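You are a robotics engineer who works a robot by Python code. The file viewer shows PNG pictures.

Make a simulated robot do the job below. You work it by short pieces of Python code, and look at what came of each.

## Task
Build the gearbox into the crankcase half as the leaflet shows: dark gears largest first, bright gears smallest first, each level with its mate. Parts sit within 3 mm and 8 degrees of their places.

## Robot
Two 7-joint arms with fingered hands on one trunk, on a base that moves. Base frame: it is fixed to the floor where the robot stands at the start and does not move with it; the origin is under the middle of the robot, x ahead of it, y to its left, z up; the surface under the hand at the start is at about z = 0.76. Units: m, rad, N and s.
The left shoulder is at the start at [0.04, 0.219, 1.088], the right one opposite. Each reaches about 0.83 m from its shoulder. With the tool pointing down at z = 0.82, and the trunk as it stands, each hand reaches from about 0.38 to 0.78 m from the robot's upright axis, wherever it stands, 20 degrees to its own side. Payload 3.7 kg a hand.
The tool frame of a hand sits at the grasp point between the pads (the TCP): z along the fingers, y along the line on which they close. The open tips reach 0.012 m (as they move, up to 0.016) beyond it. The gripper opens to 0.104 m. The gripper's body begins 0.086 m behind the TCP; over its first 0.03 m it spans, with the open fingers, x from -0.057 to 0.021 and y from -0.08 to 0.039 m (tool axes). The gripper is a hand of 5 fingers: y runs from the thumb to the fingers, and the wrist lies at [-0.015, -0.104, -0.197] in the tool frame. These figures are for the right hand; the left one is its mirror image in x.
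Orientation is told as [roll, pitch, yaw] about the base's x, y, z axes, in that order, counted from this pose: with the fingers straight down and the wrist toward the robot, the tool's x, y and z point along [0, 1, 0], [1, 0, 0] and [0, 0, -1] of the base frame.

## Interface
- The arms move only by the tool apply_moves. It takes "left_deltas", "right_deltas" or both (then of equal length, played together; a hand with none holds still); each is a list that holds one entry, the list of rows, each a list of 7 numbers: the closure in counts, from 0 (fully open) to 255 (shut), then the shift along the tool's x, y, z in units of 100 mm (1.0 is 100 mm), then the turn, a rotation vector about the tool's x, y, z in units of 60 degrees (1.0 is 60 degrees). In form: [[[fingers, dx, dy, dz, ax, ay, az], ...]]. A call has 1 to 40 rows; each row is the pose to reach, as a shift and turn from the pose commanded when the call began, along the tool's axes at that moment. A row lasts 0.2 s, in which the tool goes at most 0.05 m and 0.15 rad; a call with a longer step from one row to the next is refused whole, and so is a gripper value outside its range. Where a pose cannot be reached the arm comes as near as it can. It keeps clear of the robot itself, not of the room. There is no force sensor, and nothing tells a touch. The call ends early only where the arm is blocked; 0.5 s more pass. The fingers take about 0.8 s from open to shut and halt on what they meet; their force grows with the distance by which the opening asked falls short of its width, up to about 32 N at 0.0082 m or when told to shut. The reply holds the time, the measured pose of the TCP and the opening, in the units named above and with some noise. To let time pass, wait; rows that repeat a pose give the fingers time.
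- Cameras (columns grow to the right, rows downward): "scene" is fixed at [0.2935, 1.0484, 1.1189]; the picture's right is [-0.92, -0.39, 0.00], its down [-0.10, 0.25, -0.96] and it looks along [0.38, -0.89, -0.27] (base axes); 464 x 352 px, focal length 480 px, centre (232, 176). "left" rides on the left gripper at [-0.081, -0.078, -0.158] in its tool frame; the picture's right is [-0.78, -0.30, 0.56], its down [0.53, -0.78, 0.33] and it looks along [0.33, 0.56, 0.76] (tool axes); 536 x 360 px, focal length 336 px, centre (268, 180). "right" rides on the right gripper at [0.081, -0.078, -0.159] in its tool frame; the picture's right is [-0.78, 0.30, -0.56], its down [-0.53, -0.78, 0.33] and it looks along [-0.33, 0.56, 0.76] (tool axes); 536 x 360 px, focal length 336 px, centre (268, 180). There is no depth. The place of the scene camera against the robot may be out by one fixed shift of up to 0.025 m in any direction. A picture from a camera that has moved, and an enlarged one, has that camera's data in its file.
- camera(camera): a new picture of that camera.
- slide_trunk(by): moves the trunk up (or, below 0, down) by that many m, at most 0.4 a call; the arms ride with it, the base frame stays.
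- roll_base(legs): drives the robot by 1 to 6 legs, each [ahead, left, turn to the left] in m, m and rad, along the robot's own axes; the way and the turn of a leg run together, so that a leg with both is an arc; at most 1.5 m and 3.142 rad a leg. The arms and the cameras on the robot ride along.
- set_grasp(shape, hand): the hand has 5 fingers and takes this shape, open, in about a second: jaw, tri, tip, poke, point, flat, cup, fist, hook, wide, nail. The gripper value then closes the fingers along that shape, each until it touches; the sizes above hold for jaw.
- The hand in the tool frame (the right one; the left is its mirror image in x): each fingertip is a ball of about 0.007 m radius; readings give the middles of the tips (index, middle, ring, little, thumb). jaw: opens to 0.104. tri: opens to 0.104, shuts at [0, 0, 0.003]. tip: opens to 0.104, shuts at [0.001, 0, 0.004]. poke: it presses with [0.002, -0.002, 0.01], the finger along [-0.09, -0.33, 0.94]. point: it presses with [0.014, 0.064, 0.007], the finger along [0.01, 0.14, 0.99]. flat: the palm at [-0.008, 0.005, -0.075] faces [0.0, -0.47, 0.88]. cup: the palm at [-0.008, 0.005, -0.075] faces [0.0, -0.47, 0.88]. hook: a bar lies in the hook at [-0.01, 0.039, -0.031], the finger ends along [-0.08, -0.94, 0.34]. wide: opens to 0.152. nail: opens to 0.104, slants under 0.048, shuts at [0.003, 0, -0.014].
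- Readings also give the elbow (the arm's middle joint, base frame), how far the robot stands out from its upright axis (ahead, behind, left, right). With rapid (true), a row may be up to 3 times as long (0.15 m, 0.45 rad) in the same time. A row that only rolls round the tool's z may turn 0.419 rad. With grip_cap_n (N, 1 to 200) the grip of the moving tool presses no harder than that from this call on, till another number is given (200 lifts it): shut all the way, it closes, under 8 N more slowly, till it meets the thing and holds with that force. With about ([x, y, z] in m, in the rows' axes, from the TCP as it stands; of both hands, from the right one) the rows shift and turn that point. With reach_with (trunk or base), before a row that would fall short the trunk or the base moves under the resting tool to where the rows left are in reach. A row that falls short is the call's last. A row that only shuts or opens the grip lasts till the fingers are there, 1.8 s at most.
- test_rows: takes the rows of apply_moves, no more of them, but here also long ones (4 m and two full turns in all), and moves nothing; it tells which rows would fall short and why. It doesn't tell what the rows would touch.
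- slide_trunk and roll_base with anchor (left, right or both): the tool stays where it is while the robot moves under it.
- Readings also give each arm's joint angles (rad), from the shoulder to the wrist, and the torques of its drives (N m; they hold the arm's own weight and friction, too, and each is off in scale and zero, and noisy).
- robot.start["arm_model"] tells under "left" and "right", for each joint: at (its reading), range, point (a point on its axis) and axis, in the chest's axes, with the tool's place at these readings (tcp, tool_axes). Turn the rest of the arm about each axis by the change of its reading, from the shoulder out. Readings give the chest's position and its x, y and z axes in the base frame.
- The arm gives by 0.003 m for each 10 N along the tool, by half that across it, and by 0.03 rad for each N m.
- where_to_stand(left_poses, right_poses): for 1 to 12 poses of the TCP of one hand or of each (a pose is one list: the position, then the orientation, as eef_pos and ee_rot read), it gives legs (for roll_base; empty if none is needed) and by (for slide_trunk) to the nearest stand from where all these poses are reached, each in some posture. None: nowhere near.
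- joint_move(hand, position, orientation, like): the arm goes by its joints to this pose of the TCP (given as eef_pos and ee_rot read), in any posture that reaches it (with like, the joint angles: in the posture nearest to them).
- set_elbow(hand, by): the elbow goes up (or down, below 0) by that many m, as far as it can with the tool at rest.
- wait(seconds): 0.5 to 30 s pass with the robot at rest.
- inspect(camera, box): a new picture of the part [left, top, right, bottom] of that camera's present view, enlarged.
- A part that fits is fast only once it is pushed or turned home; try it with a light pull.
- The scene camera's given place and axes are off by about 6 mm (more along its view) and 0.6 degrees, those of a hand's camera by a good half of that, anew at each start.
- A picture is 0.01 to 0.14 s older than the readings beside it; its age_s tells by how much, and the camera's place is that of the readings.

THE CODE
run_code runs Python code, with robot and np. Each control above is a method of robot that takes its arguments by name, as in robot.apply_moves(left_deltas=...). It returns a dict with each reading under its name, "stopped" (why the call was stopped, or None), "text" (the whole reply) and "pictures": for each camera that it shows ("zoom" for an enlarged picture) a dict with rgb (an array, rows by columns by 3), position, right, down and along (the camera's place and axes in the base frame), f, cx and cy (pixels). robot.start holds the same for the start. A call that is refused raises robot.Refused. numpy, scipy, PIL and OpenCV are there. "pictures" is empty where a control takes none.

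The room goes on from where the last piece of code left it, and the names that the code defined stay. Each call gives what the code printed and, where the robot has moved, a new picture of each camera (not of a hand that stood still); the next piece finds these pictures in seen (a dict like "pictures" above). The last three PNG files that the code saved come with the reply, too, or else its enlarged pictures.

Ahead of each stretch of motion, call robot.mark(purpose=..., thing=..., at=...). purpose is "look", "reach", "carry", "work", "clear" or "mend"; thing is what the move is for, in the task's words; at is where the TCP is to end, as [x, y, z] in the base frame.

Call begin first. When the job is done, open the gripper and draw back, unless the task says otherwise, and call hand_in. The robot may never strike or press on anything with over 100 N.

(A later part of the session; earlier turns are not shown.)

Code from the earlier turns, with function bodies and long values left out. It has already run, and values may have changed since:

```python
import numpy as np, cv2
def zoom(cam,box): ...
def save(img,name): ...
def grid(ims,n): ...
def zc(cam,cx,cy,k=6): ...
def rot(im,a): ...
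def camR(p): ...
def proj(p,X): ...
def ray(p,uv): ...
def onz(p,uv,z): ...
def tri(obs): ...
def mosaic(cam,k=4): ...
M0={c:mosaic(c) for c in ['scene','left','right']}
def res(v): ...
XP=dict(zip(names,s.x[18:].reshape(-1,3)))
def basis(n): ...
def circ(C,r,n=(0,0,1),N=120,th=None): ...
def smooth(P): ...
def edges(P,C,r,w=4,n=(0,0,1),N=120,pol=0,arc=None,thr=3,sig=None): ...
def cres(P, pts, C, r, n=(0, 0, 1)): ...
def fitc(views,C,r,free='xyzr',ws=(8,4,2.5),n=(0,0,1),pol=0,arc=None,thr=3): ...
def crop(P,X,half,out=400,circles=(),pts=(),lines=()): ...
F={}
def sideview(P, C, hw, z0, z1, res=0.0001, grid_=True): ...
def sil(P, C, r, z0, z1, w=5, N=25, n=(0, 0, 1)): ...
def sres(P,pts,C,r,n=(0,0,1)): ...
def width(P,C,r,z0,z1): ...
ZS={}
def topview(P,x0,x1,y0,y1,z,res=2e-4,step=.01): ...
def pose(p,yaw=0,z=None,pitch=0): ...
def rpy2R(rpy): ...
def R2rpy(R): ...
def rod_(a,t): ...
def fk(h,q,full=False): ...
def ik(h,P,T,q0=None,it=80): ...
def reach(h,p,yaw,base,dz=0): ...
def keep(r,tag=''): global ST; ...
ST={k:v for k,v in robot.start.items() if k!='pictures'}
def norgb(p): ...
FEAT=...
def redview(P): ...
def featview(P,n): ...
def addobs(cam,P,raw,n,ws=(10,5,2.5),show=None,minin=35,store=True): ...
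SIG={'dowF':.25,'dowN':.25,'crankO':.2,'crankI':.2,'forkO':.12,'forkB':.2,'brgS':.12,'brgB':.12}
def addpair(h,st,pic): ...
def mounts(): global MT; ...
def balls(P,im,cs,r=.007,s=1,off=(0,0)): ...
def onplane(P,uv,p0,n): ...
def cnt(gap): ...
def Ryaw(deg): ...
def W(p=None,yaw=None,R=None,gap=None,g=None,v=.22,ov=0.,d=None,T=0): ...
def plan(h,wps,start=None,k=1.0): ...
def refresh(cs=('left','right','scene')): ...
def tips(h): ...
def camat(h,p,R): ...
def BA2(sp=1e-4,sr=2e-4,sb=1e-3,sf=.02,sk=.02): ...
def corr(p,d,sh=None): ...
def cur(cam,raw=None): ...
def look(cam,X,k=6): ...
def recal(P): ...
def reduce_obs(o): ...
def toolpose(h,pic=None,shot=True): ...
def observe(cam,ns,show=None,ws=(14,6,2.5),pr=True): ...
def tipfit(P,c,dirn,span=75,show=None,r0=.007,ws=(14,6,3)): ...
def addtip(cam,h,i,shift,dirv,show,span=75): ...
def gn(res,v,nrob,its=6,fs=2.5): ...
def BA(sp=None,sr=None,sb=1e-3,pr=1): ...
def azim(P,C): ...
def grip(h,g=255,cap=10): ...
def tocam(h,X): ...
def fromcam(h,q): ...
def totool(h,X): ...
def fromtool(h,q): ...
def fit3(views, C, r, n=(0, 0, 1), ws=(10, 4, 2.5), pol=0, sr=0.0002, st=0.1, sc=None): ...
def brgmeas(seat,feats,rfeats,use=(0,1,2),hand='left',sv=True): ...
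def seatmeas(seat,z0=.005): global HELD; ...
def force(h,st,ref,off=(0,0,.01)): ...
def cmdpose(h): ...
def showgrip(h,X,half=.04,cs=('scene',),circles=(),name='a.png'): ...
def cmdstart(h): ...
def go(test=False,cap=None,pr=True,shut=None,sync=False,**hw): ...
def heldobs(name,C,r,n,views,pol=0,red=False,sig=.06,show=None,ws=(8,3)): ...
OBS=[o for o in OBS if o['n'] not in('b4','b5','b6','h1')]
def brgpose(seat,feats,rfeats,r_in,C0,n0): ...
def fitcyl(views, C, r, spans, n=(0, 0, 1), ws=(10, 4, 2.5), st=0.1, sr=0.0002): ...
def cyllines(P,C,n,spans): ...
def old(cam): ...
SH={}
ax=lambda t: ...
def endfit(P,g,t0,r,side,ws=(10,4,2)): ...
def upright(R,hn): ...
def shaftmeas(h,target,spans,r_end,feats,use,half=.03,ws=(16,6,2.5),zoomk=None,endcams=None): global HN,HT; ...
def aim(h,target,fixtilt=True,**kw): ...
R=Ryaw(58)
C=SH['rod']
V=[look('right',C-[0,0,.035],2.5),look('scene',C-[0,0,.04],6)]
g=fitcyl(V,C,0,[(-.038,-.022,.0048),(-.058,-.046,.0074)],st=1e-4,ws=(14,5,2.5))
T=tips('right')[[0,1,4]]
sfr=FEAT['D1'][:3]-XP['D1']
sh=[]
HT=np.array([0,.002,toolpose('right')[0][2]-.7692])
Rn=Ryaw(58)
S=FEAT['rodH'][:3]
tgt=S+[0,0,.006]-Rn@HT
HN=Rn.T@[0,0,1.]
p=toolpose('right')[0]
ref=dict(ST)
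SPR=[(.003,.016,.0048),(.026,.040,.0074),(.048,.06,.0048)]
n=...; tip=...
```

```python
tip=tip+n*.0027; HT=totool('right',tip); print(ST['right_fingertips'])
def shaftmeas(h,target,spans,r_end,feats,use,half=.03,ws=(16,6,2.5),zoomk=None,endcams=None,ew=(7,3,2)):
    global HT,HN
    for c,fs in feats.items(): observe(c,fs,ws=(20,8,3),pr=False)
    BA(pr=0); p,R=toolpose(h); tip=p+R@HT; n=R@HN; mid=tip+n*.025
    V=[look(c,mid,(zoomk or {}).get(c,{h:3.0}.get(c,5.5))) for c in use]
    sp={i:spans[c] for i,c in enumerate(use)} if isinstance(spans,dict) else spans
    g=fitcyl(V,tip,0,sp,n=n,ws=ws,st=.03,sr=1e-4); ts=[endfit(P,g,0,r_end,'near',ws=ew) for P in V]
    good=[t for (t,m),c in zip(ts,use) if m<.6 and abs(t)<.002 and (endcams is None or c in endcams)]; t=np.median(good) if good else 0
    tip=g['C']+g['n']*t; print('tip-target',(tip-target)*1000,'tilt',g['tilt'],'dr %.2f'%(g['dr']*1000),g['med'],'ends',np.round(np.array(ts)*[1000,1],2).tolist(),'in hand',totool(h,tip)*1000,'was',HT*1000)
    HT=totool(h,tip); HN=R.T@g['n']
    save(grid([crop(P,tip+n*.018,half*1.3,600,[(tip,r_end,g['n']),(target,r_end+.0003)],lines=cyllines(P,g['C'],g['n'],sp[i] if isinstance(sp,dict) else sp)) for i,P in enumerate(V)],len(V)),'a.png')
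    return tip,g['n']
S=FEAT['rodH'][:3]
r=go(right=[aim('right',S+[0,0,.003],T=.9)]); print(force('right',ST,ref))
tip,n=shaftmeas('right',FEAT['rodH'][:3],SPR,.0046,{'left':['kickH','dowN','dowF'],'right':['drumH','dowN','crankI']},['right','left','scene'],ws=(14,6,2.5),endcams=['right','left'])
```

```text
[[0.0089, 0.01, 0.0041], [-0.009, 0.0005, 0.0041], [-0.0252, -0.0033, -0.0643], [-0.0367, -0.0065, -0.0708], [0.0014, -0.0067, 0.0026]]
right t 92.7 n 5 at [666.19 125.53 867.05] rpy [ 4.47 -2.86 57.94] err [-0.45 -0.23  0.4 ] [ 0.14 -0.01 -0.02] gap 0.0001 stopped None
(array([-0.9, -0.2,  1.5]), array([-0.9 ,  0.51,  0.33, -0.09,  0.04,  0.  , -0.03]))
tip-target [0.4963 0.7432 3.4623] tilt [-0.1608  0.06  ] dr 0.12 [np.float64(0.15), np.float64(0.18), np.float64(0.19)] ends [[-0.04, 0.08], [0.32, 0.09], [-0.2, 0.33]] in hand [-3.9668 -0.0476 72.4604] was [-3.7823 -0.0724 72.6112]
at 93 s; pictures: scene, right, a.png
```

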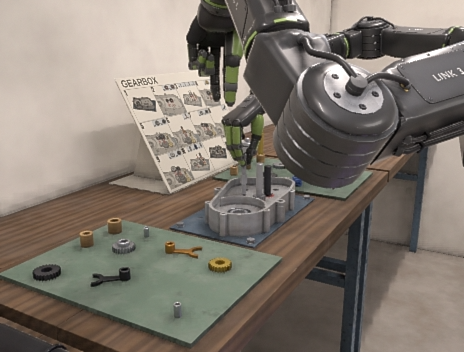

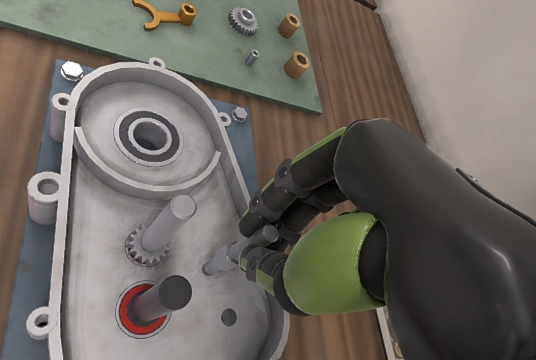

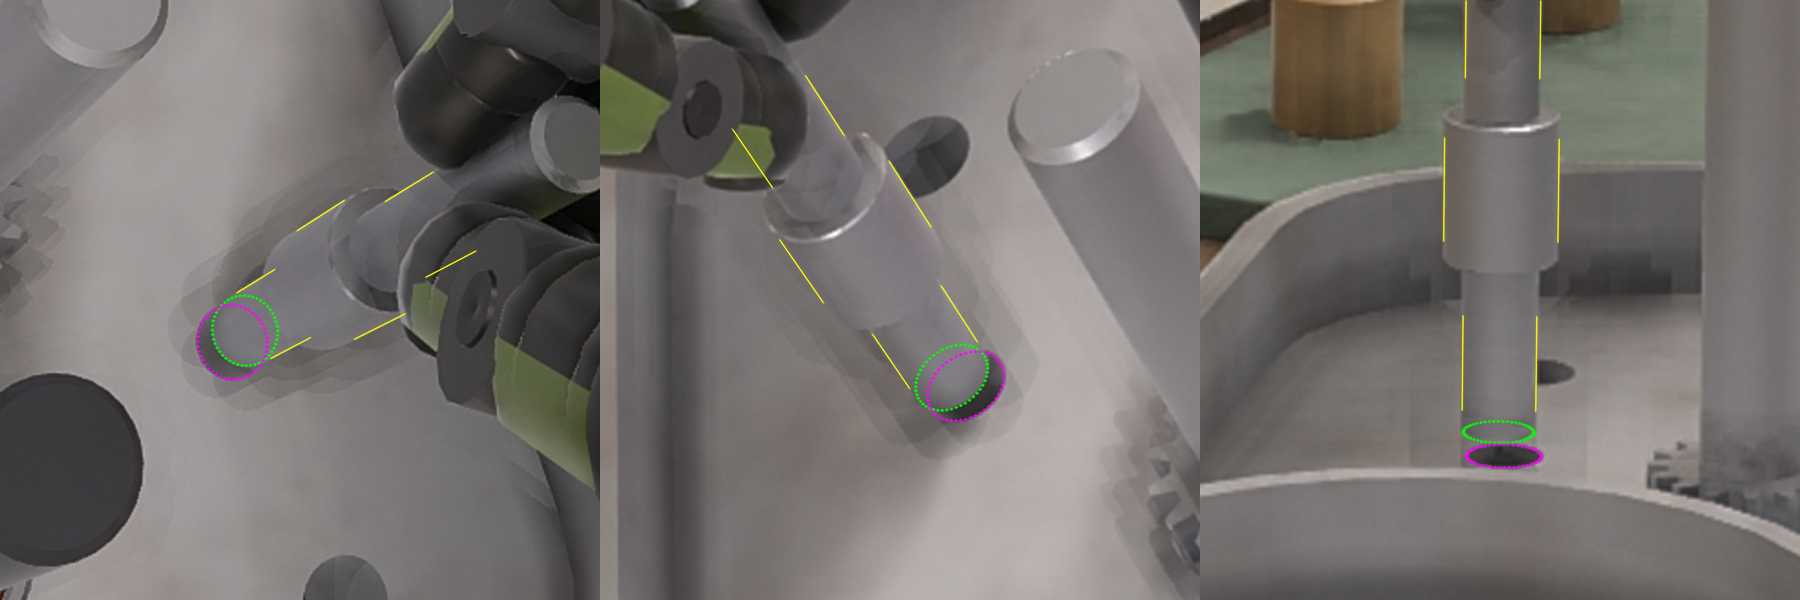

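```python
r=go(right=[W(d=[-.0006,-.0009,-.0015],T=.4),W(d=[0,0,-.007],T=.8,ov=.2)]); print(force('right',ST,ref))
tip,n=shaftmeas('right',FEAT['rodH'][:3],[(.009,.018,.0048),(.026,.040,.0074),(.048,.06,.0048)],.0046,{'left':['kickH','dowN','dowF'],'right':['drumH','dowN','crankI']},['right','left','scene'],ws=(10,4,2.5),endcams=[])
P=look('scene',tip+n*.03,6); print('collar bottom',endfit(P,dict(C=tip,n=n),.023,.0074,'near',ws=(14,5,2)))
```

```text
right t 94.3 n 6 at [665.98 125.41 858.77] rpy [ 4.38 -2.81 57.85] err [-0.36 -0.1   0.32] [-0.09 -0.04 -0.11] gap 0.0001 stopped None
(array([-0.2,  0.3, -0.4]), array([-0.01,  0.4 , -0.07,  0.24, -0.01,  0.04, -0.04]))
tip-target [ 0.1576 -0.3266 -5.2581] tilt [-0.5667  0.2779] dr 0.13 [np.float64(0.13), np.float64(0.21), np.float64(0.26)] ends [[4.32, 0.31], [1.35, 1.41], [0.3, nan]] in hand [-4.4967  0.36   72.4398] was [-3.9668 -0.0476 72.4604]
collar bottom (np.float64(0.023670747472902195), np.float64(0.16379247935621624))
at 94 s; pictures: scene, right, a.png
```

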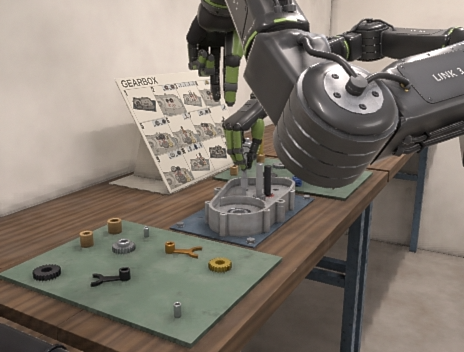

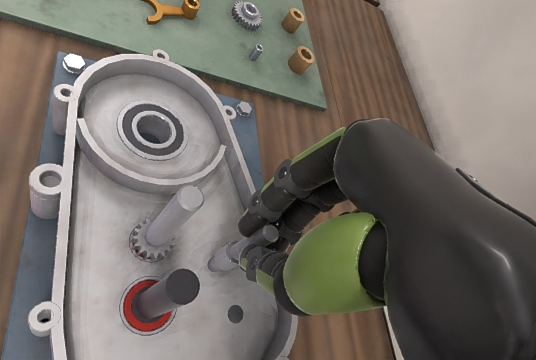

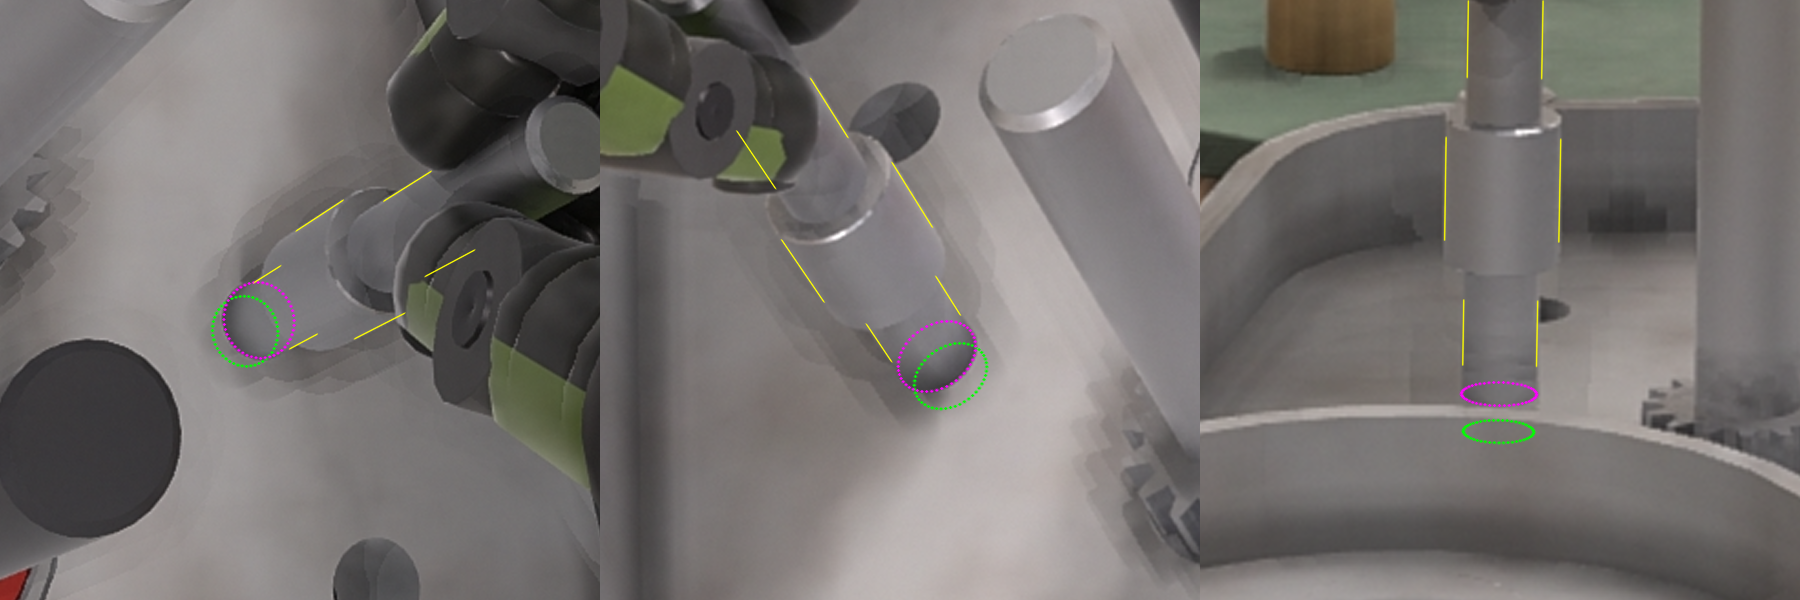

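```python
r=go(right=[W(d=[.0004,0,-.0192],v=.03)]); print(force('right',ST,ref))
observe('left',['kickH','dowN','dowF'],pr=False); observe('right',['drumH','dowN','crankI'],pr=False); BA(pr=0); S=FEAT['rodH'][:3]; print((fromtool('right',HT)-S)*1000)
V=[look('right',S+[0,0,.015],5),look('scene',S+[0,0,.015],6)]; g=dict(C=S,n=np.array([0,0,1.])); t=endfit(V[1],g,.020,.0074,'near',ws=(10,4,2)); print('shoulder',t)
ims=[crop(P,S+[0,0,.015],.03,500,[(S+[0,0,t[0]],.0074),(S,.0074)]) for P in V]
ZM=FEAT['gearY'][2]-.009
P=recal(dict(raw=ZS['kick']['raw'],cam='scene',t=0)); P['rgb']=ZS['kick']['rgb']; K=XP['kick']+sfr; a=azim(P,K)
fk_=fitc([P],np.r_[K[:2],ZM],.0123,free='xy',ws=(10,4,2),arc=(a-70,a+70)); print(fk_['C'],fk_['med']); K=fk_['C']
print(width(P,np.r_[K[:2],.82],.0078,.80,.845),width(P,np.r_[K[:2],.78],.0123,.772,.784))
tt=endfit(P,dict(C=K,n=np.array([0,0,1.])),.103,.0075,'far',ws=(10,4,2)); print(tt); SH['kick']=K+[0,0,tt[0]]
ims.append(crop(P,K+[0,0,.05],.06,500,[(K,.0123),(SH['kick'],.0075)])); save(grid(ims,3),'a.png')
```

```text
right t 95.6 n 5 at [665.6  126.05 839.49] rpy [ 4.41 -3.04 57.93] err [-0.57  0.63  0.41] [ 0.21 -0.1   0.08] gap 0.0001 stopped None
(array([-0.3,  0.6, -3.6]), array([ 0.  ,  1.39, -0.35,  0.46, -0.  ,  0.14, -0.  ]))
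[  0.8849   0.0246 -23.8747]
shoulder (np.float64(0.019875513896566794), np.float64(0.17965562354062775))
[ 0.7634 -0.2421  0.7692] 0.11618848231946595
(np.float64(-0.3), np.float64(14.86)) (np.float64(-0.17), np.float64(24.08))
(np.float64(0.10341897776281614), np.float64(0.5385672225121267))
at 96 s; pictures: scene, right, a.png
```

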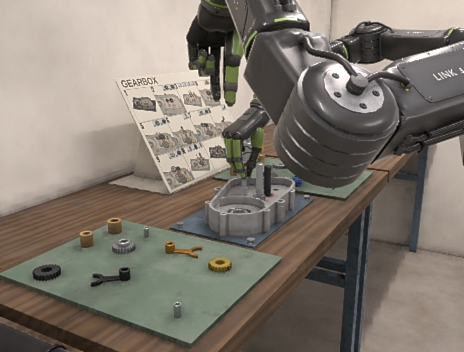

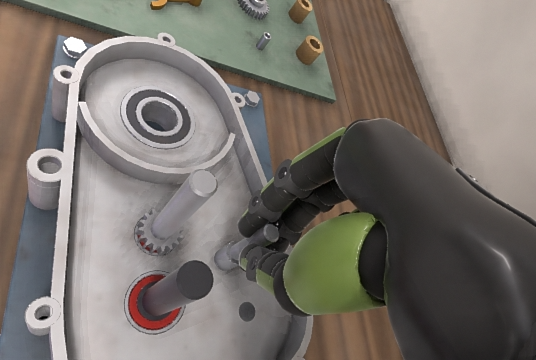

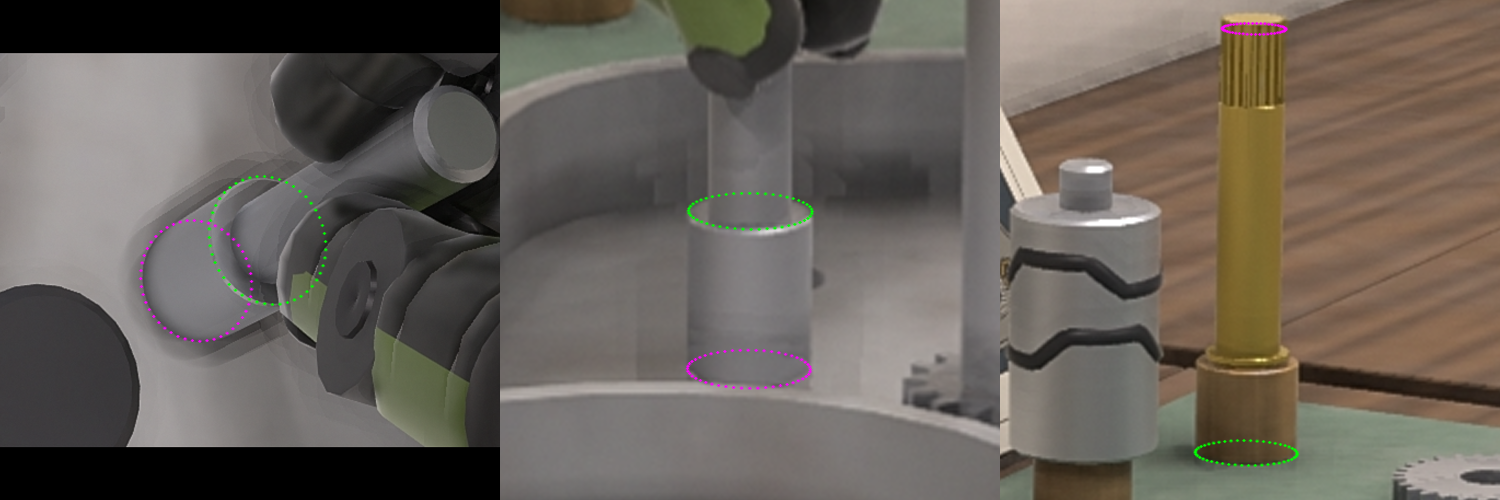

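```python
p=toolpose('right')[0]
robot.mark(purpose='clear',thing='fork rod',at=[p[0],p[1],.905])
r=go(right=[W(gap=.026),W(np.r_[p[:2],.905],v=.12,ov=.1)],pr=False)
R=Ryaw(45); C=SH['kick']+[0,0,.002]; tgt=np.r_[C[:2],.860]-R@[0,.002,0]
robot.mark(purpose='reach',thing='gold shaft',at=tgt.tolist())
r=go(right=[W(np.r_[tgt[:2],.905],R=R,gap=.04),W(tgt,v=.1,ov=.25)],sync=True)
observe('right',['D2','B4'],ws=(20,8,3)); BA(pr=0)
V=[look('right',C-[0,0,.035],2.5),look('scene',C-[0,0,.04],6)]
g=fitcyl(V,C,0,[(-.07,-.032,.0075)],st=1e-4,ws=(24,8,2.5)); print(g['C']*1000,g['med'],totool('right',g['C'])*1000,cmdpose('right')*1000)
T=tips('right')[[0,1,4]]
save(grid([crop(P,C-[0,0,.035],.06,700,[(t,.007,t-P['position']) for t in T],lines=cyllines(P,g['C'],g['n'],[(-.07,-.032,.0075)])) for P in V],2),'a.png')
```

```text
right t 101.8 n 16 at [ 761.65 -244.61  859.19] rpy [-0.08 -0.04 45.2 ] err [-0.3  -1.08 -0.81] [-0.03 -0.08  0.2 ] gap 0.0395 stopped None
right D2 ok [-0.67 -1.71] dr -0.17 med 0.23 [80]
right B4 ok [-0.89 -1.31] dr 0.17 med 0.16 [120]
[ 763.1004 -241.6463  874.5724] [np.float64(0.17), np.float64(0.84)] [  0.7796   1.9603 -14.9106] [-0.1159  0.3449  1.0813]
at 102 s; pictures: scene, right, a.png
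```

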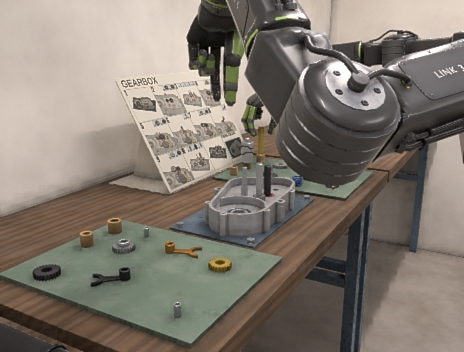

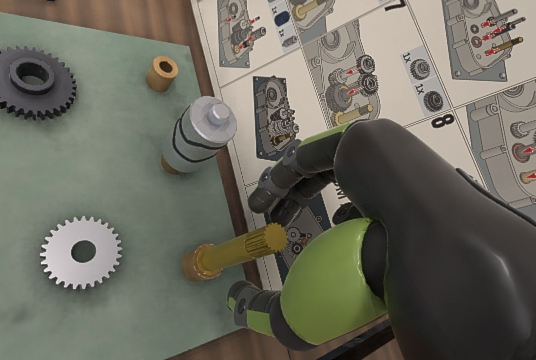

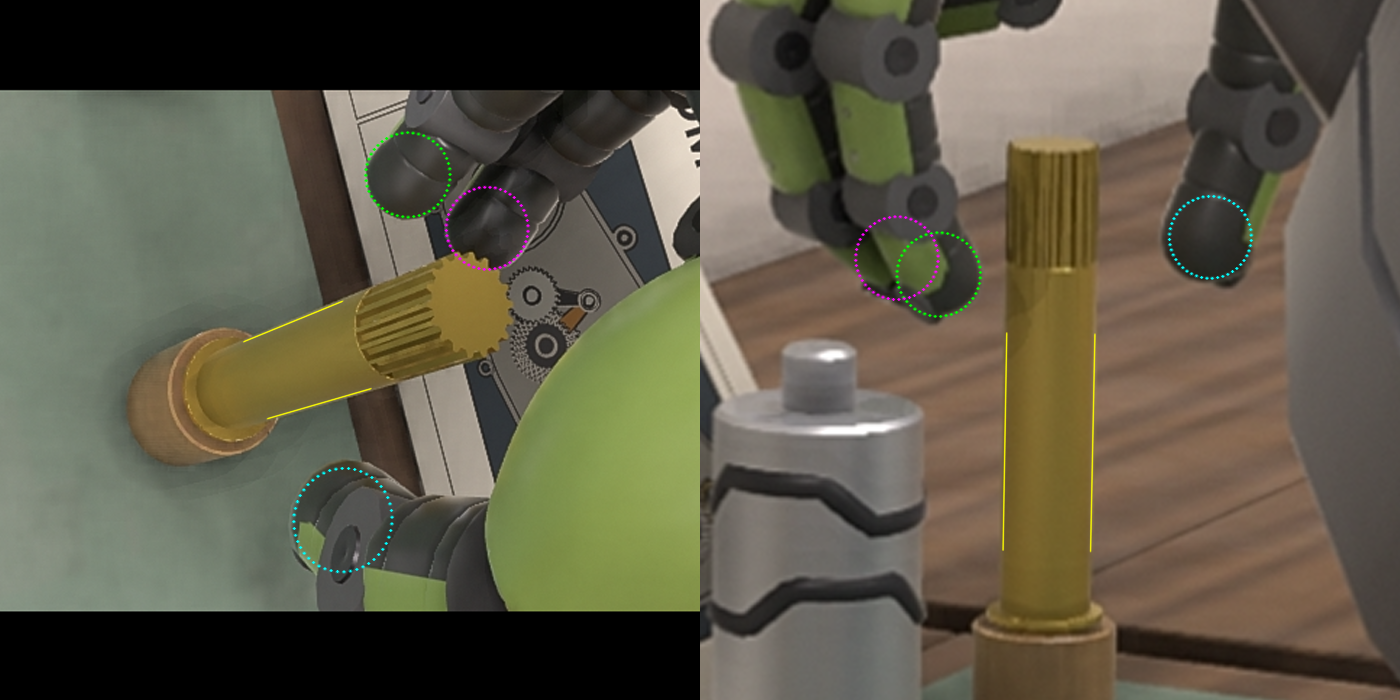

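```python
zl=[zc('right',*c) for c in([290,245],[275,110],[365,90])]; save(grid([z['rgb'] for z in zl],3),'b.png')
r=grip('right',255,8)
HT=np.array([0,.002,toolpose('right')[0][2]-.7692]); Rn=Ryaw(45); S=FEAT['kickH'][:3]; tgt=S+[0,0,.008]-Rn@HT; HN=Rn.T@[0,0,1.]; print(HT,tgt)
robot.mark(purpose='carry',thing='gold shaft',at=(tgt-[0,0,.031]).tolist())
p=toolpose('right')[0]
r=go(right=[W(d=[0,0,.03],v=.06),W(d=[0,0,.04],v=.12,ov=.5),W(np.r_[tgt[:2],p[2]+.07],R=Rn,v=.18,ov=.4),W(tgt,v=.06,ov=.25)]); ref=dict(ST)
SPK=[(.003,.014,.0068),(.028,.06,.0076)]
tip,n=shaftmeas('right',FEAT['kickH'][:3],SPK,.0066,{'left':['rodH','drumH','dowN','dowF'][1:],'right':['drumH','dowN','crankI']},['right','left','scene'],ws=(24,8,3),endcams=['right','scene'],ew=(12,4,2))
```

```text
t 103.9 gap 0.0076 [[0.0087, 0.0101, 0.0038], [-0.0085, 0.0045, 0.0036], [0.0003, -0.0147, 0.0022]] None
[0.     0.002  0.0905] [0.6142 0.0644 0.8896]
right t 108.7 n 22 at [614.82  64.29 891.7 ] rpy [ 0.14  0.17 45.09] err [ 0.67 -0.16  2.06] [-0.02  0.22  0.09] gap 0.0063 stopped None
tip-target [ 6.3226 -5.207  10.1329] tilt [-4.0276  4.5248] dr 0.08 [np.float64(0.81), np.float64(1.6), np.float64(0.6)] ends [[-9.66, 0.78], [-3.56, 0.41], [0.03, 0.73]] in hand [-8.257   2.9373 90.5054] was [ 0.      2.     90.5296]
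at 109 s; pictures: scene, right, b.png, a.png
```

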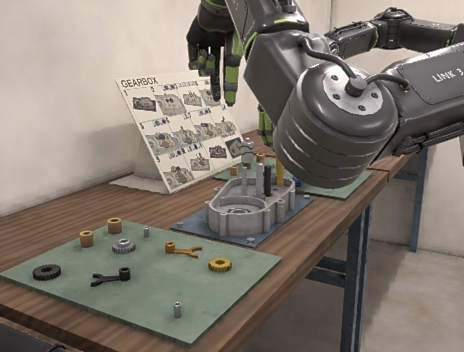

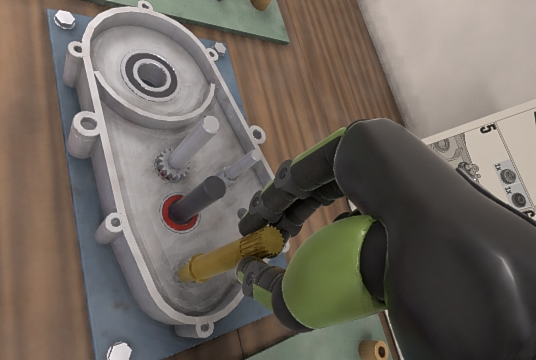

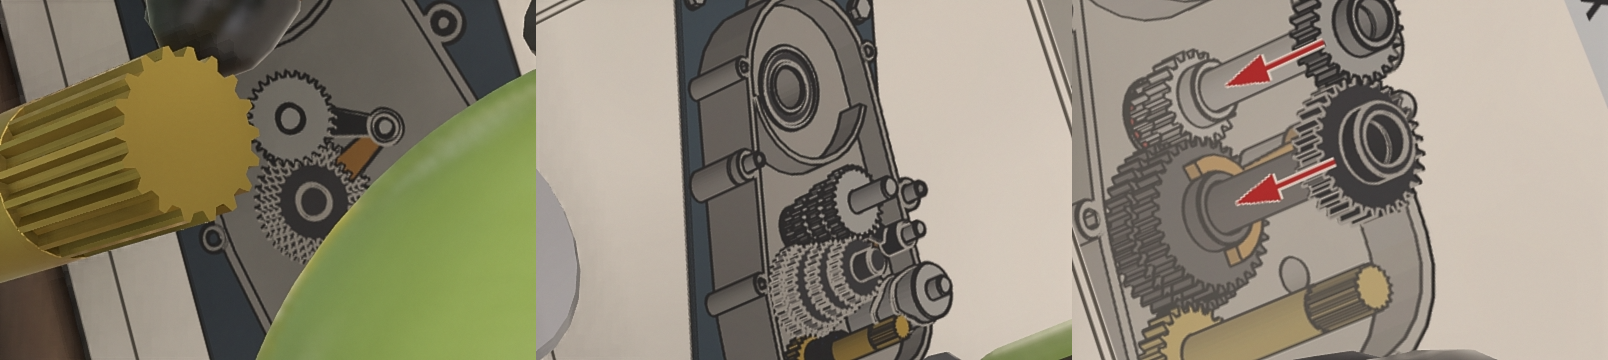

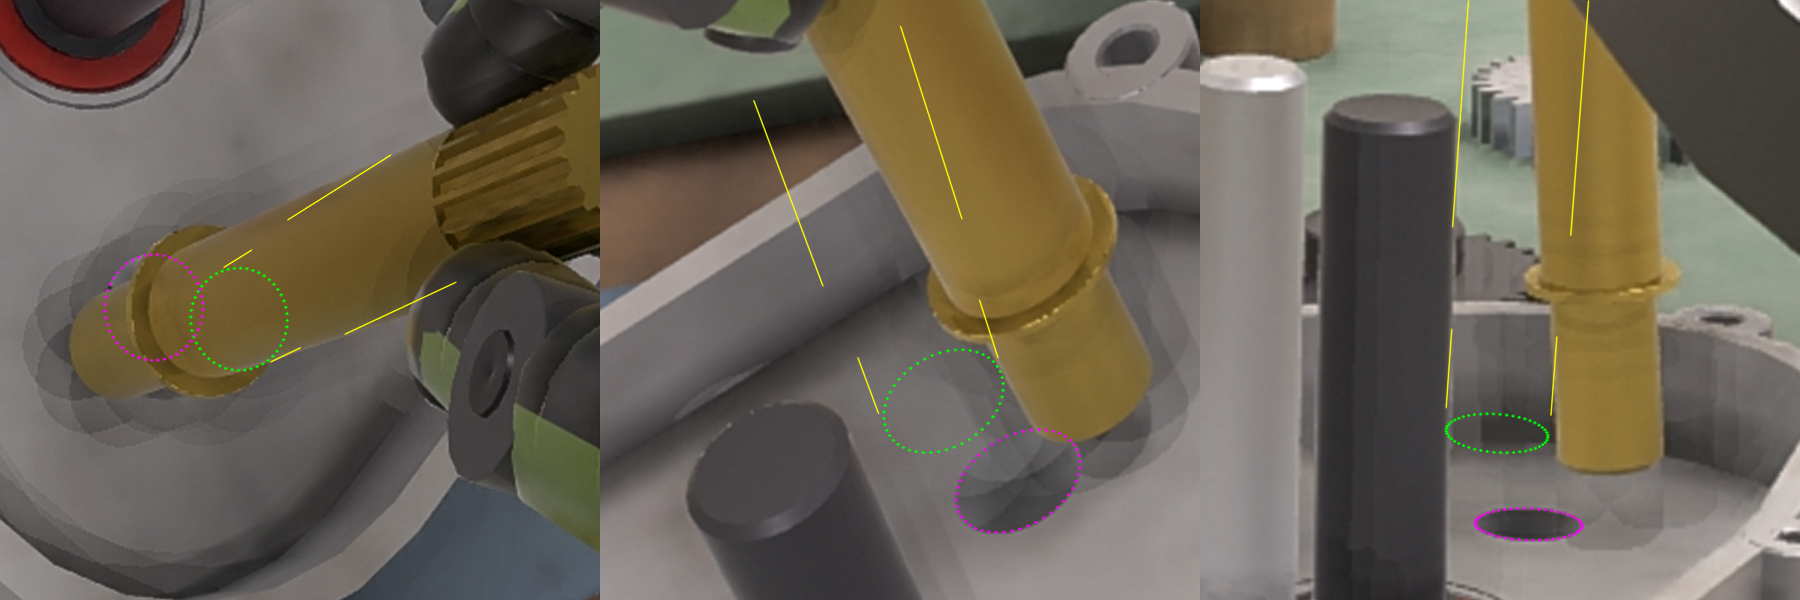

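```python
S=FEAT['kickH'][:3]; p,R=toolpose('right'); tip=S+[-.0112,-.002,.009]; n=(p+R@[0,0,.003]-tip); n/=np.linalg.norm(n); HT=totool('right',tip); HN=R.T@n; print(ST['right_fingertips'])
tip,n=shaftmeas('right',FEAT['kickH'][:3],SPK,.0066,{},['right','left','scene'],ws=(20,8,3),endcams=['right','scene','left'],ew=(12,4,2))
```

```text
[[0.0079, 0.0102, 0.0033], [-0.008, 0.0067, 0.0045], [-0.0249, -0.0039, -0.0669], [-0.0366, -0.0058, -0.0716], [0.0003, -0.0147, 0.0022]]
tip-target [-9.9311 -2.929   9.1851] tilt [4.1016 1.5999] dr 0.13 [np.float64(0.46), np.float64(0.37), np.float64(0.29)] ends [[0.35, 0.39], [0.19, 0.11], [0.06, 0.14]] in hand [ 4.8002 -6.9283 91.5336] was [ 6.3542 -7.1659 91.7234]
at 109 s; pictures: a.png
```

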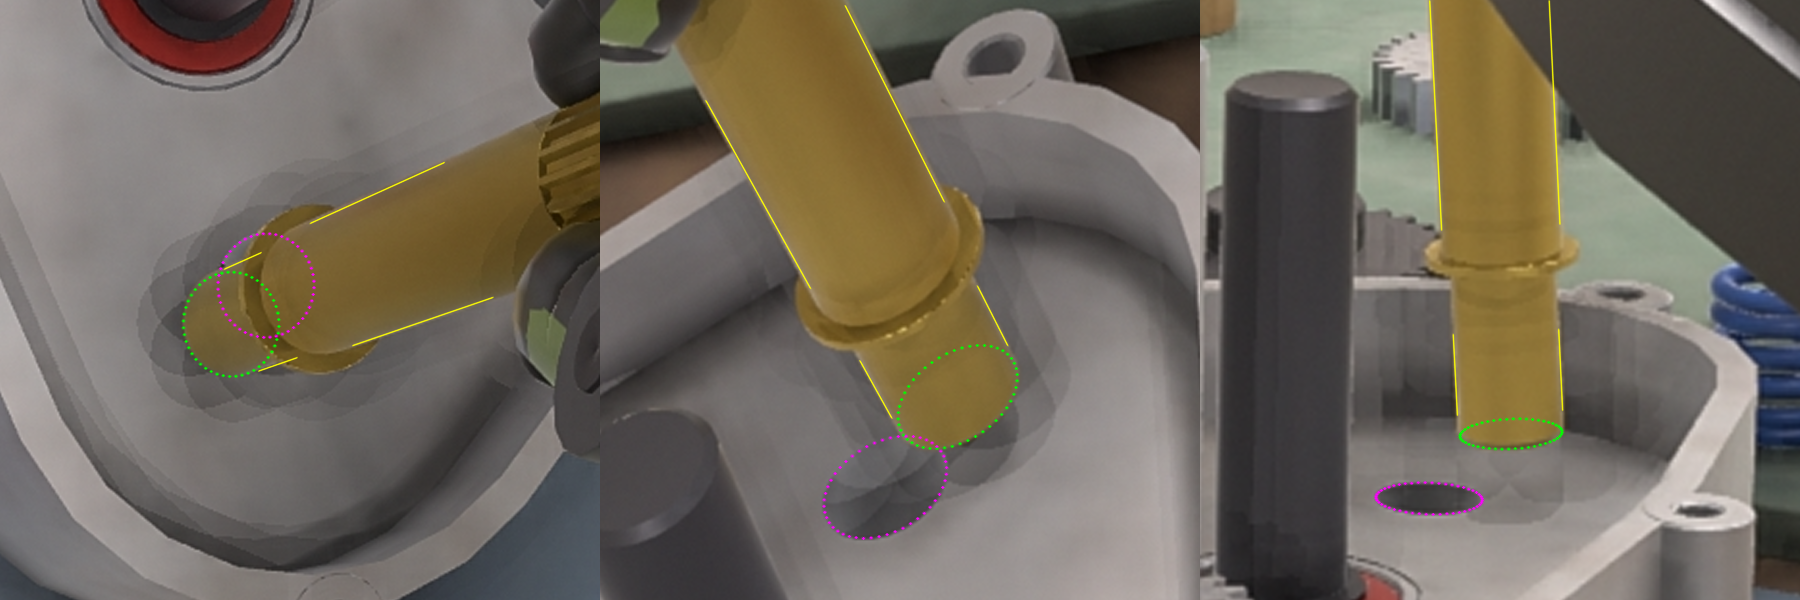

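```python
r=go(right=[aim('right',S+[0,0,.003],T=.9)]); print(force('right',ST,ref))
SPK=[(.003,.014,.0068),(.028,.06,.0077)]
tip,n=shaftmeas('right',FEAT['kickH'][:3],SPK,.0066,{'left':['drumH','dowN','dowF'],'right':['dowF','dowN','crankI']},['right','left','scene'],ws=(14,6,2.5))
```

```text
right t 110.1 n 5 at [619.45  62.94 885.23] rpy [-1.93 -3.48 45.15] err [ 1.75 -1.86 -0.75] [-0.48  0.05 -0.  ] gap 0.0063 stopped None
(array([-0.3, -0.6,  1.1]), array([-0.19, -0.49,  0.17,  0.15, -0.06, -0.06,  0.02]))
tip-target [ 1.2186 -1.6062  2.5256] tilt [0.2547 0.3341] dr 0.07 [np.float64(0.35), np.float64(0.34), np.float64(0.48)] ends [[-0.05, 0.19], [-0.19, 0.08], [-0.41, 0.16]] in hand [ 5.0722 -7.1043 91.7025] was [ 4.8002 -6.9283 91.5336]
at 110 s; pictures: scene, right, a.png
```

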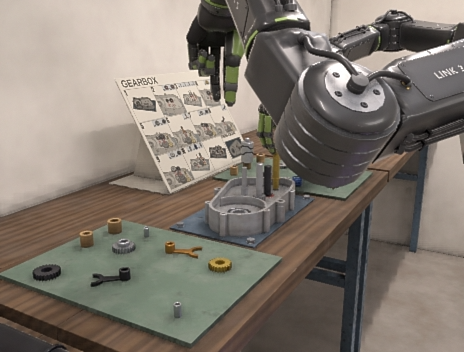

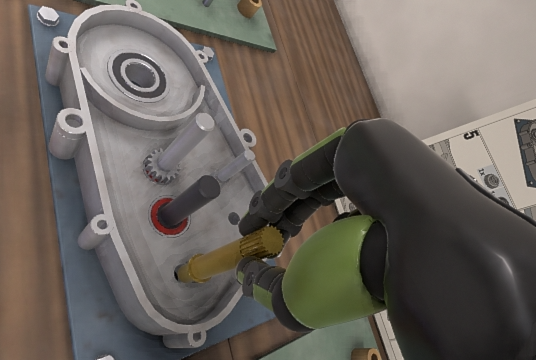

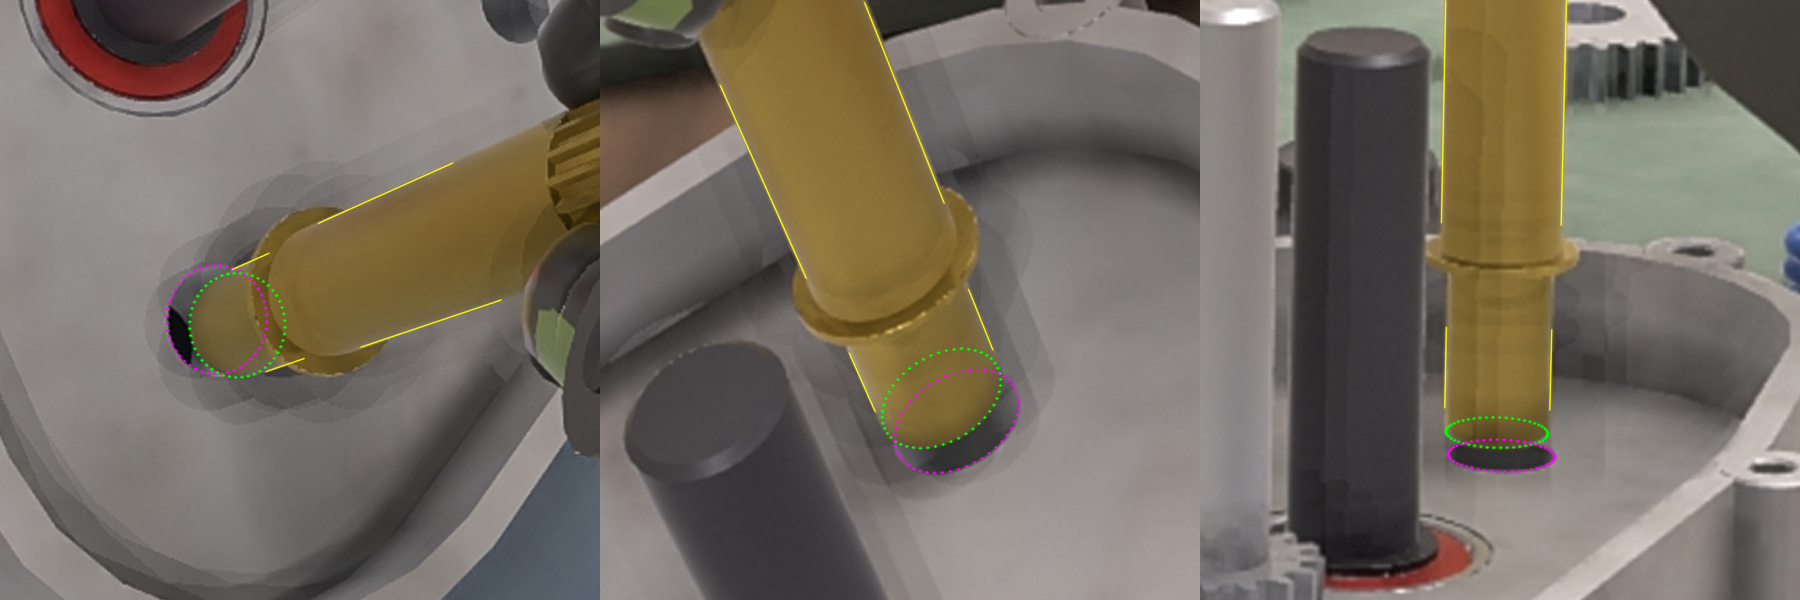

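```python
r=go(right=[W(d=[-.0013,.0017,-.0005],T=.6),W(d=[0,0,-.007],T=.8,ov=.1)]); print(force('right',ST,ref))
tip,n=shaftmeas('right',FEAT['kickH'][:3],[(.009,.016,.0068),(.028,.06,.0077)],.0066,{'left':['drumH','dowN','dowF'],'right':['dowF','dowN','crankI']},['right','left','scene'],ws=(10,4,2.5),endcams=[])
P=look('left',tip+n*.025,6); print('flange',endfit(P,dict(C=tip,n=n),.0235,.0098,'near',ws=(14,5,2)))
```

```text
right t 111.7 n 7 at [619.18  65.73 879.21] rpy [-1.92 -3.67 45.16] err [1.18 0.16 1.01] [ 0.13 -0.13  0.  ] gap 0.0063 stopped None
(array([-1. , -1.2,  2.2]), array([-0.64,  0.89,  0.06,  0.36, -0.1 ,  0.03,  0.04]))
tip-target [-0.0253  0.0715 -4.5833] tilt [0.1866 0.6422] dr 0.03 [np.float64(0.42), np.float64(0.24), np.float64(0.48)] ends [[3.75, 0.28], [1.57, 1.02], [-3.37, 0.29]] in hand [ 4.6044 -7.5436 91.69  ] was [ 5.0722 -7.1043 91.7025]
flange (np.float64(0.025574130864479055), np.float64(0.21100967153707517))
at 112 s; pictures: scene, right, a.png
```

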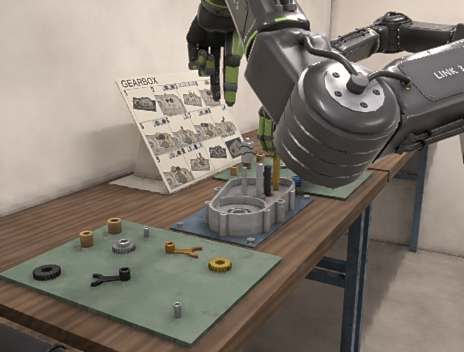

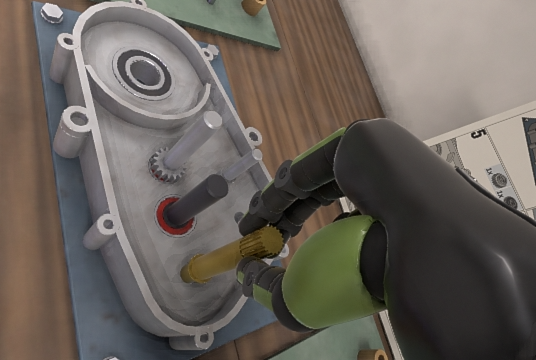

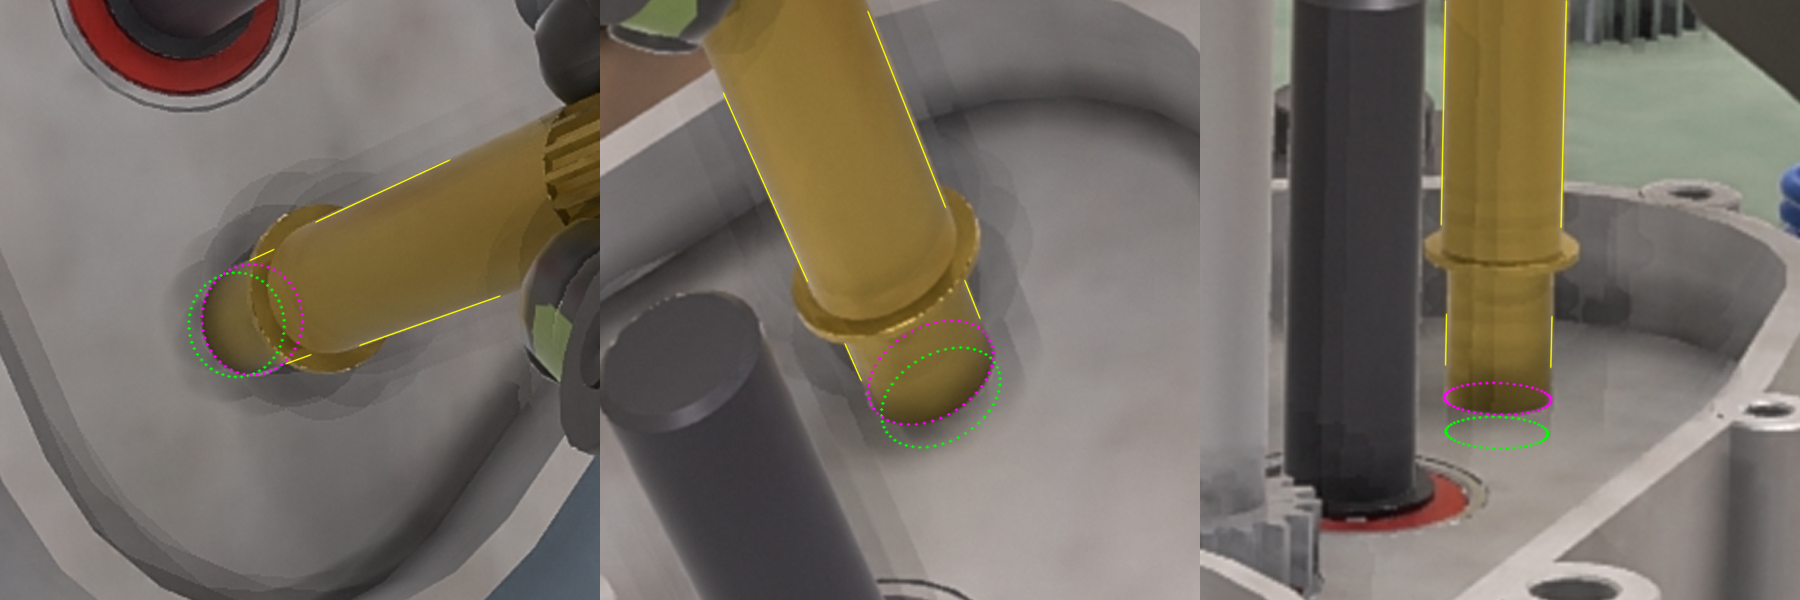

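```python
r=go(right=[W(d=[-.0002,-.0007,-.0202],v=.03)]); print(force('right',ST,ref))
observe('left',['drumH','dowN','dowF'],pr=False); observe('right',['dowF','dowN','crankI'],pr=False); BA(pr=0); S=FEAT['kickH'][:3]; print((fromtool('right',HT)-S)*1000)
V=[look('right',S+[0,0,.01],5),look('left',S+[0,0,.01],6)]; g=dict(C=S,n=np.array([0,0,1.])); t=endfit(V[1],g,.0015,.0098,'near',ws=(10,4,2)); print('flange',t)
save(grid([crop(P,S+[0,0,.008],.025,450,[(S+[0,0,t[0]],.0098)]) for P in V],2),'a.png')
def handpts(h,gap):
    yt=gap/2+7.3; tb=gap/2+7.7; caps=[]
    for x,k in((8.5,1),(-8.5,.75)):
        P_=[(x,yt,3.5),(x,yt+k*(4+(59-yt)*.16),-11),(x,yt+(3+(59-yt)*.52)-(0 if x>0 else 7),-39),(x,36,-78)]; caps+=[(P_[0],P_[1],7.3,8.3),(P_[1],P_[2],8.3,8.5),(P_[2],P_[3],8.5,9)]
    T_=[(0,-tb,3.3),(0,-tb-(7-(tb-10)*.245),-17),(0,-26-(tb-10)*.4,-50),(0,-35,-90)]; caps+=[(T_[0],T_[1],8.3,10),(T_[1],T_[2],10,11.5),(T_[2],T_[3],11.5,15)]
    for P_ in([(25,33,-78),(25.5,26,-33),(25.5,-3,-32),(25,-7,-55)],[(40,22,-81),(38,21,-42),(38,-2,-38),(37,-9,-60)]): caps+=[(a,b_,8.3,8.3) for a,b_ in zip(P_,P_[1:])]
    caps+=[((-10,25,-86),(40,15,-92),14,14),((-5,0,-87),(30,-5,-100),16,16)]
    out=[]
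    for a,b_,r1,r2 in caps:
        for s in np.linspace(0,1,7): out.append(np.r_[np.array(a)*(1-s)+np.array(b_)*s,r1*(1-s)+r2*s])
    out=np.array(out); 
    if h=='right': out[:,0]*=-1
    return out
ZF=FEAT['seatB'][2]*1000
xy=lambda n:FEAT[n][:2]*1000
WALL=np.array([(574,212),(570,150),(568.5,115),(574,62),(582,44),(597,32),(615,29),(632,31),(686,62),(703,73),(711,86),(711.5,105),(701,175),(688,245)],float)+(FEAT['kickH'][:2]-XP['kickH'][:2])*1000
WP=np.vstack([a+(b_-a)*s for a,b_ in zip(WALL,WALL[1:]) for s in np.linspace(0,1,int(np.linalg.norm(b_-a)/2)+1)]+[xy('crankI')+48*np.array([np.cos(t),np.sin(t)]) for t in np.radians(np.arange(190,350,2))])
OBST=[(*xy('seatS'),6.8,ZF+81),(*xy('seatB'),8.2,ZF+67),(*xy('kickH'),7.8,ZF+85),(*xy('rodH'),4.8,ZF+62),(*xy('rodH'),7.4,ZF+20),(*xy('seatS'),13.3,ZF+10.5)]
def clear(h,gap,p,R,obst):
    H=handpts(h,gap); X=H[:,:3]@R.T+p; O=np.vstack([np.array(obst),np.c_[WP,np.full(len(WP),2.),np.full(len(WP),ZF+17.5)]])
    dh=np.maximum(np.linalg.norm(X[:,None,:2]-O[None,:,:2],axis=2)-O[None,:,2],0); dz=np.maximum(X[:,None,2]-O[None,:,3],0)
    return (np.hypot(dh,dz)-H[:,3:4]).min()
def depth(h,c,dia,zfinal,obst,yaws,m=2.5,extra=5):
    o=[]
    for y in yaws:
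        R=Ryaw(y); z=ZF+100
        while z>zfinal and min(clear(h,g_,np.r_[c,z-1+11.7]-R@[0,.8,0],R,obst) for g_ in(dia-2,dia+extra))>m: z-=1
        o.append('%d:%d'%(y,z-zfinal))
    print(h,*o)
yl=range(-110,50,10); yr=range(-50,130,10)
print('yellow'); depth('left',xy('kickH'),36,ZF+1.5,OBST,yl); depth('right',xy('kickH'),36,ZF+1.5,OBST,yr)
O1=OBST+[(*xy('kickH'),18.3,ZF+10.5)]
print('D1'); depth('right',xy('seatB'),58,ZF+1.5,O1,yr)
O2=O1+[(*xy('seatB'),29,ZF+10.5)]
print('B2'); depth('right',xy('seatS'),32.5,ZF+10.5,O2,yr); depth('left',xy('seatS'),32.5,ZF+10.5,O2,yl)
print('D2'); depth('right',xy('seatB'),52,ZF+10.5,O2,yr)
print('B3'); depth('left',xy('seatS'),39,ZF+27.5,O2,yl)
print('D3'); depth('right',xy('seatB'),46,ZF+27.5,O2,yr)
print('B4'); depth('right',xy('seatS'),44.5,ZF+44.5,O2,yr)
print('D4'); depth('left',xy('seatB'),40,ZF+44.5,O2,yl)
```

```text
right t 113.2 n 6 at [617.14  65.49 859.42] rpy [-1.83 -3.63 45.18] err [-0.52  0.25  1.01] [0.04 0.07 0.03] gap 0.0058 stopped None
(array([-0.6, -0.7, -1.2]), array([ 0.16, -0.24, -0.09,  0.26, -0.07, -0.01, -0.04]))
[ -0.5903  -1.0656 -24.0458]
flange (np.float64(0.00010136912944094094), np.float64(0.4213384490229122))
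yellow
left -110:61 -100:64 -90:64 -80:58 -70:23 -60:10 -50:8 -40:7 -30:24 -20:26 -10:27 0:26 10:26 20:29 30:31 40:32
right -50:9 -40:7 -30:6 -20:7 -10:13 0:15 10:15 20:16 30:16 40:15 50:53 60:61 70:62 80:58 90:60 100:62 110:61 120:50
D1
right -50:50 -40:49 -30:46 -20:43 -10:45 0:57 10:60 20:57 30:59 40:59 50:78 60:81 70:85 80:86 90:86 100:85 110:81 120:76
B2
right -50:33 -40:35 -30:31 -20:37 -10:38 0:34 10:21 20:19 30:13 40:9 50:10 60:51 70:56 80:58 90:58 100:56 110:44 120:2
left -110:56 -100:54 -90:55 -80:57 -70:56 -60:53 -50:36 -40:38 -30:35 -20:33 -10:35 0:28 10:0 20:0 30:2 40:2
D2
right -50:41 -40:40 -30:37 -20:34 -10:36 0:42 10:46 20:41 30:46 40:46 50:69 60:72 70:76 80:77 90:77 100:75 110:72 120:67
B3
left -110:41 -100:40 -90:40 -80:41 -70:40 -60:38 -50:23 -40:25 -30:22 -20:22 -10:24 0:18 10:0 20:0 30:0 40:0
D3
right -50:24 -40:23 -30:20 -20:17 -10:19 0:20 10:24 20:19 30:24 40:25 50:52 60:55 70:58 80:59 90:59 100:57 110:55 120:50
B4
right -50:9 -40:12 -30:8 -20:10 -10:12 0:7 10:0 20:0 30:0 40:0 50:0 60:21 70:25 80:25 90:25 100:24 110:19 120:0
D4
left -110:39 -100:39 -90:38 -80:39 -70:38 -60:23 -50:0 -40:0 -30:0 -20:0 -10:0 0:1 10:4 20:2 30:3 40:3
at 113 s; pictures: scene, right, a.png
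```

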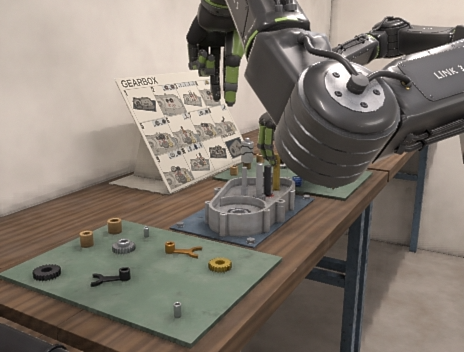

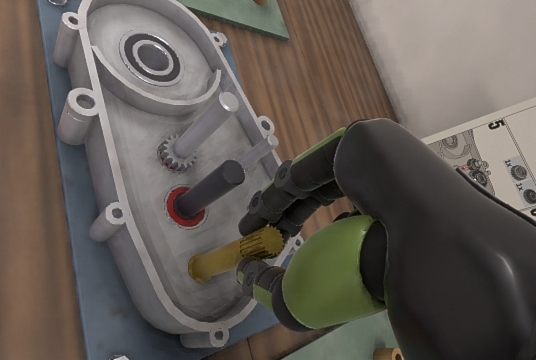

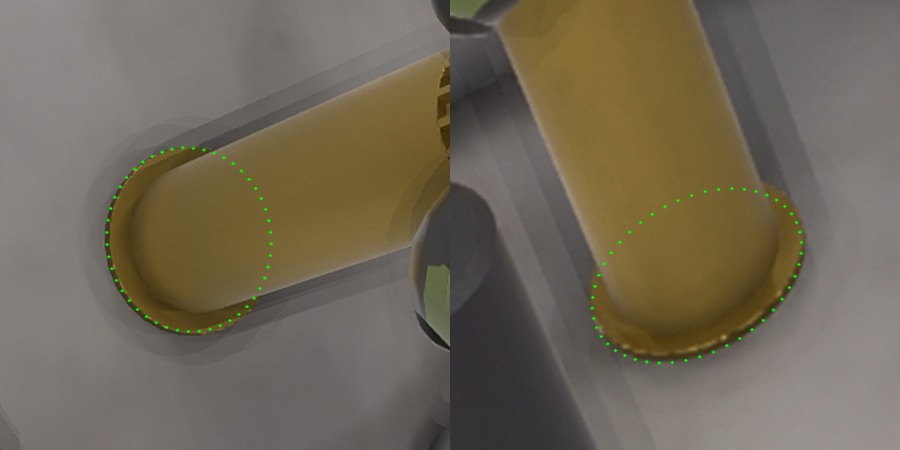

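```python
ZM=FEAT['gearY'][2]-.009
P=old('left'); a=topview(P,.55,.86,.34,.60,ZM+.005,3e-4)
P2=old('scene'); b_=topview(P2,.55,.86,.34,.60,ZM+.005,3e-4)
save(np.hstack([a,b_]),'a.png'); print({k:np.round(FEAT[k]*1000,1) for k in['gearY','forkO','forkB','D4','B3','dowel1']})
```

```text
{'gearY': array([589.3, 424.4, 778.1,   8. ]), 'forkO': array([690.4, 405.5, 784.7,   5.1]), 'forkB': array([704.1, 515. , 784.8,   5.1]), 'D4': array([819.9, 551.6, 778.1,   8.5]), 'B3': array([767.6, 428.1, 785.3,   7. ]), 'dowel1': array([763.4, 364.6, 786.8,   3.2])}
at 113 s; pictures: a.png
```

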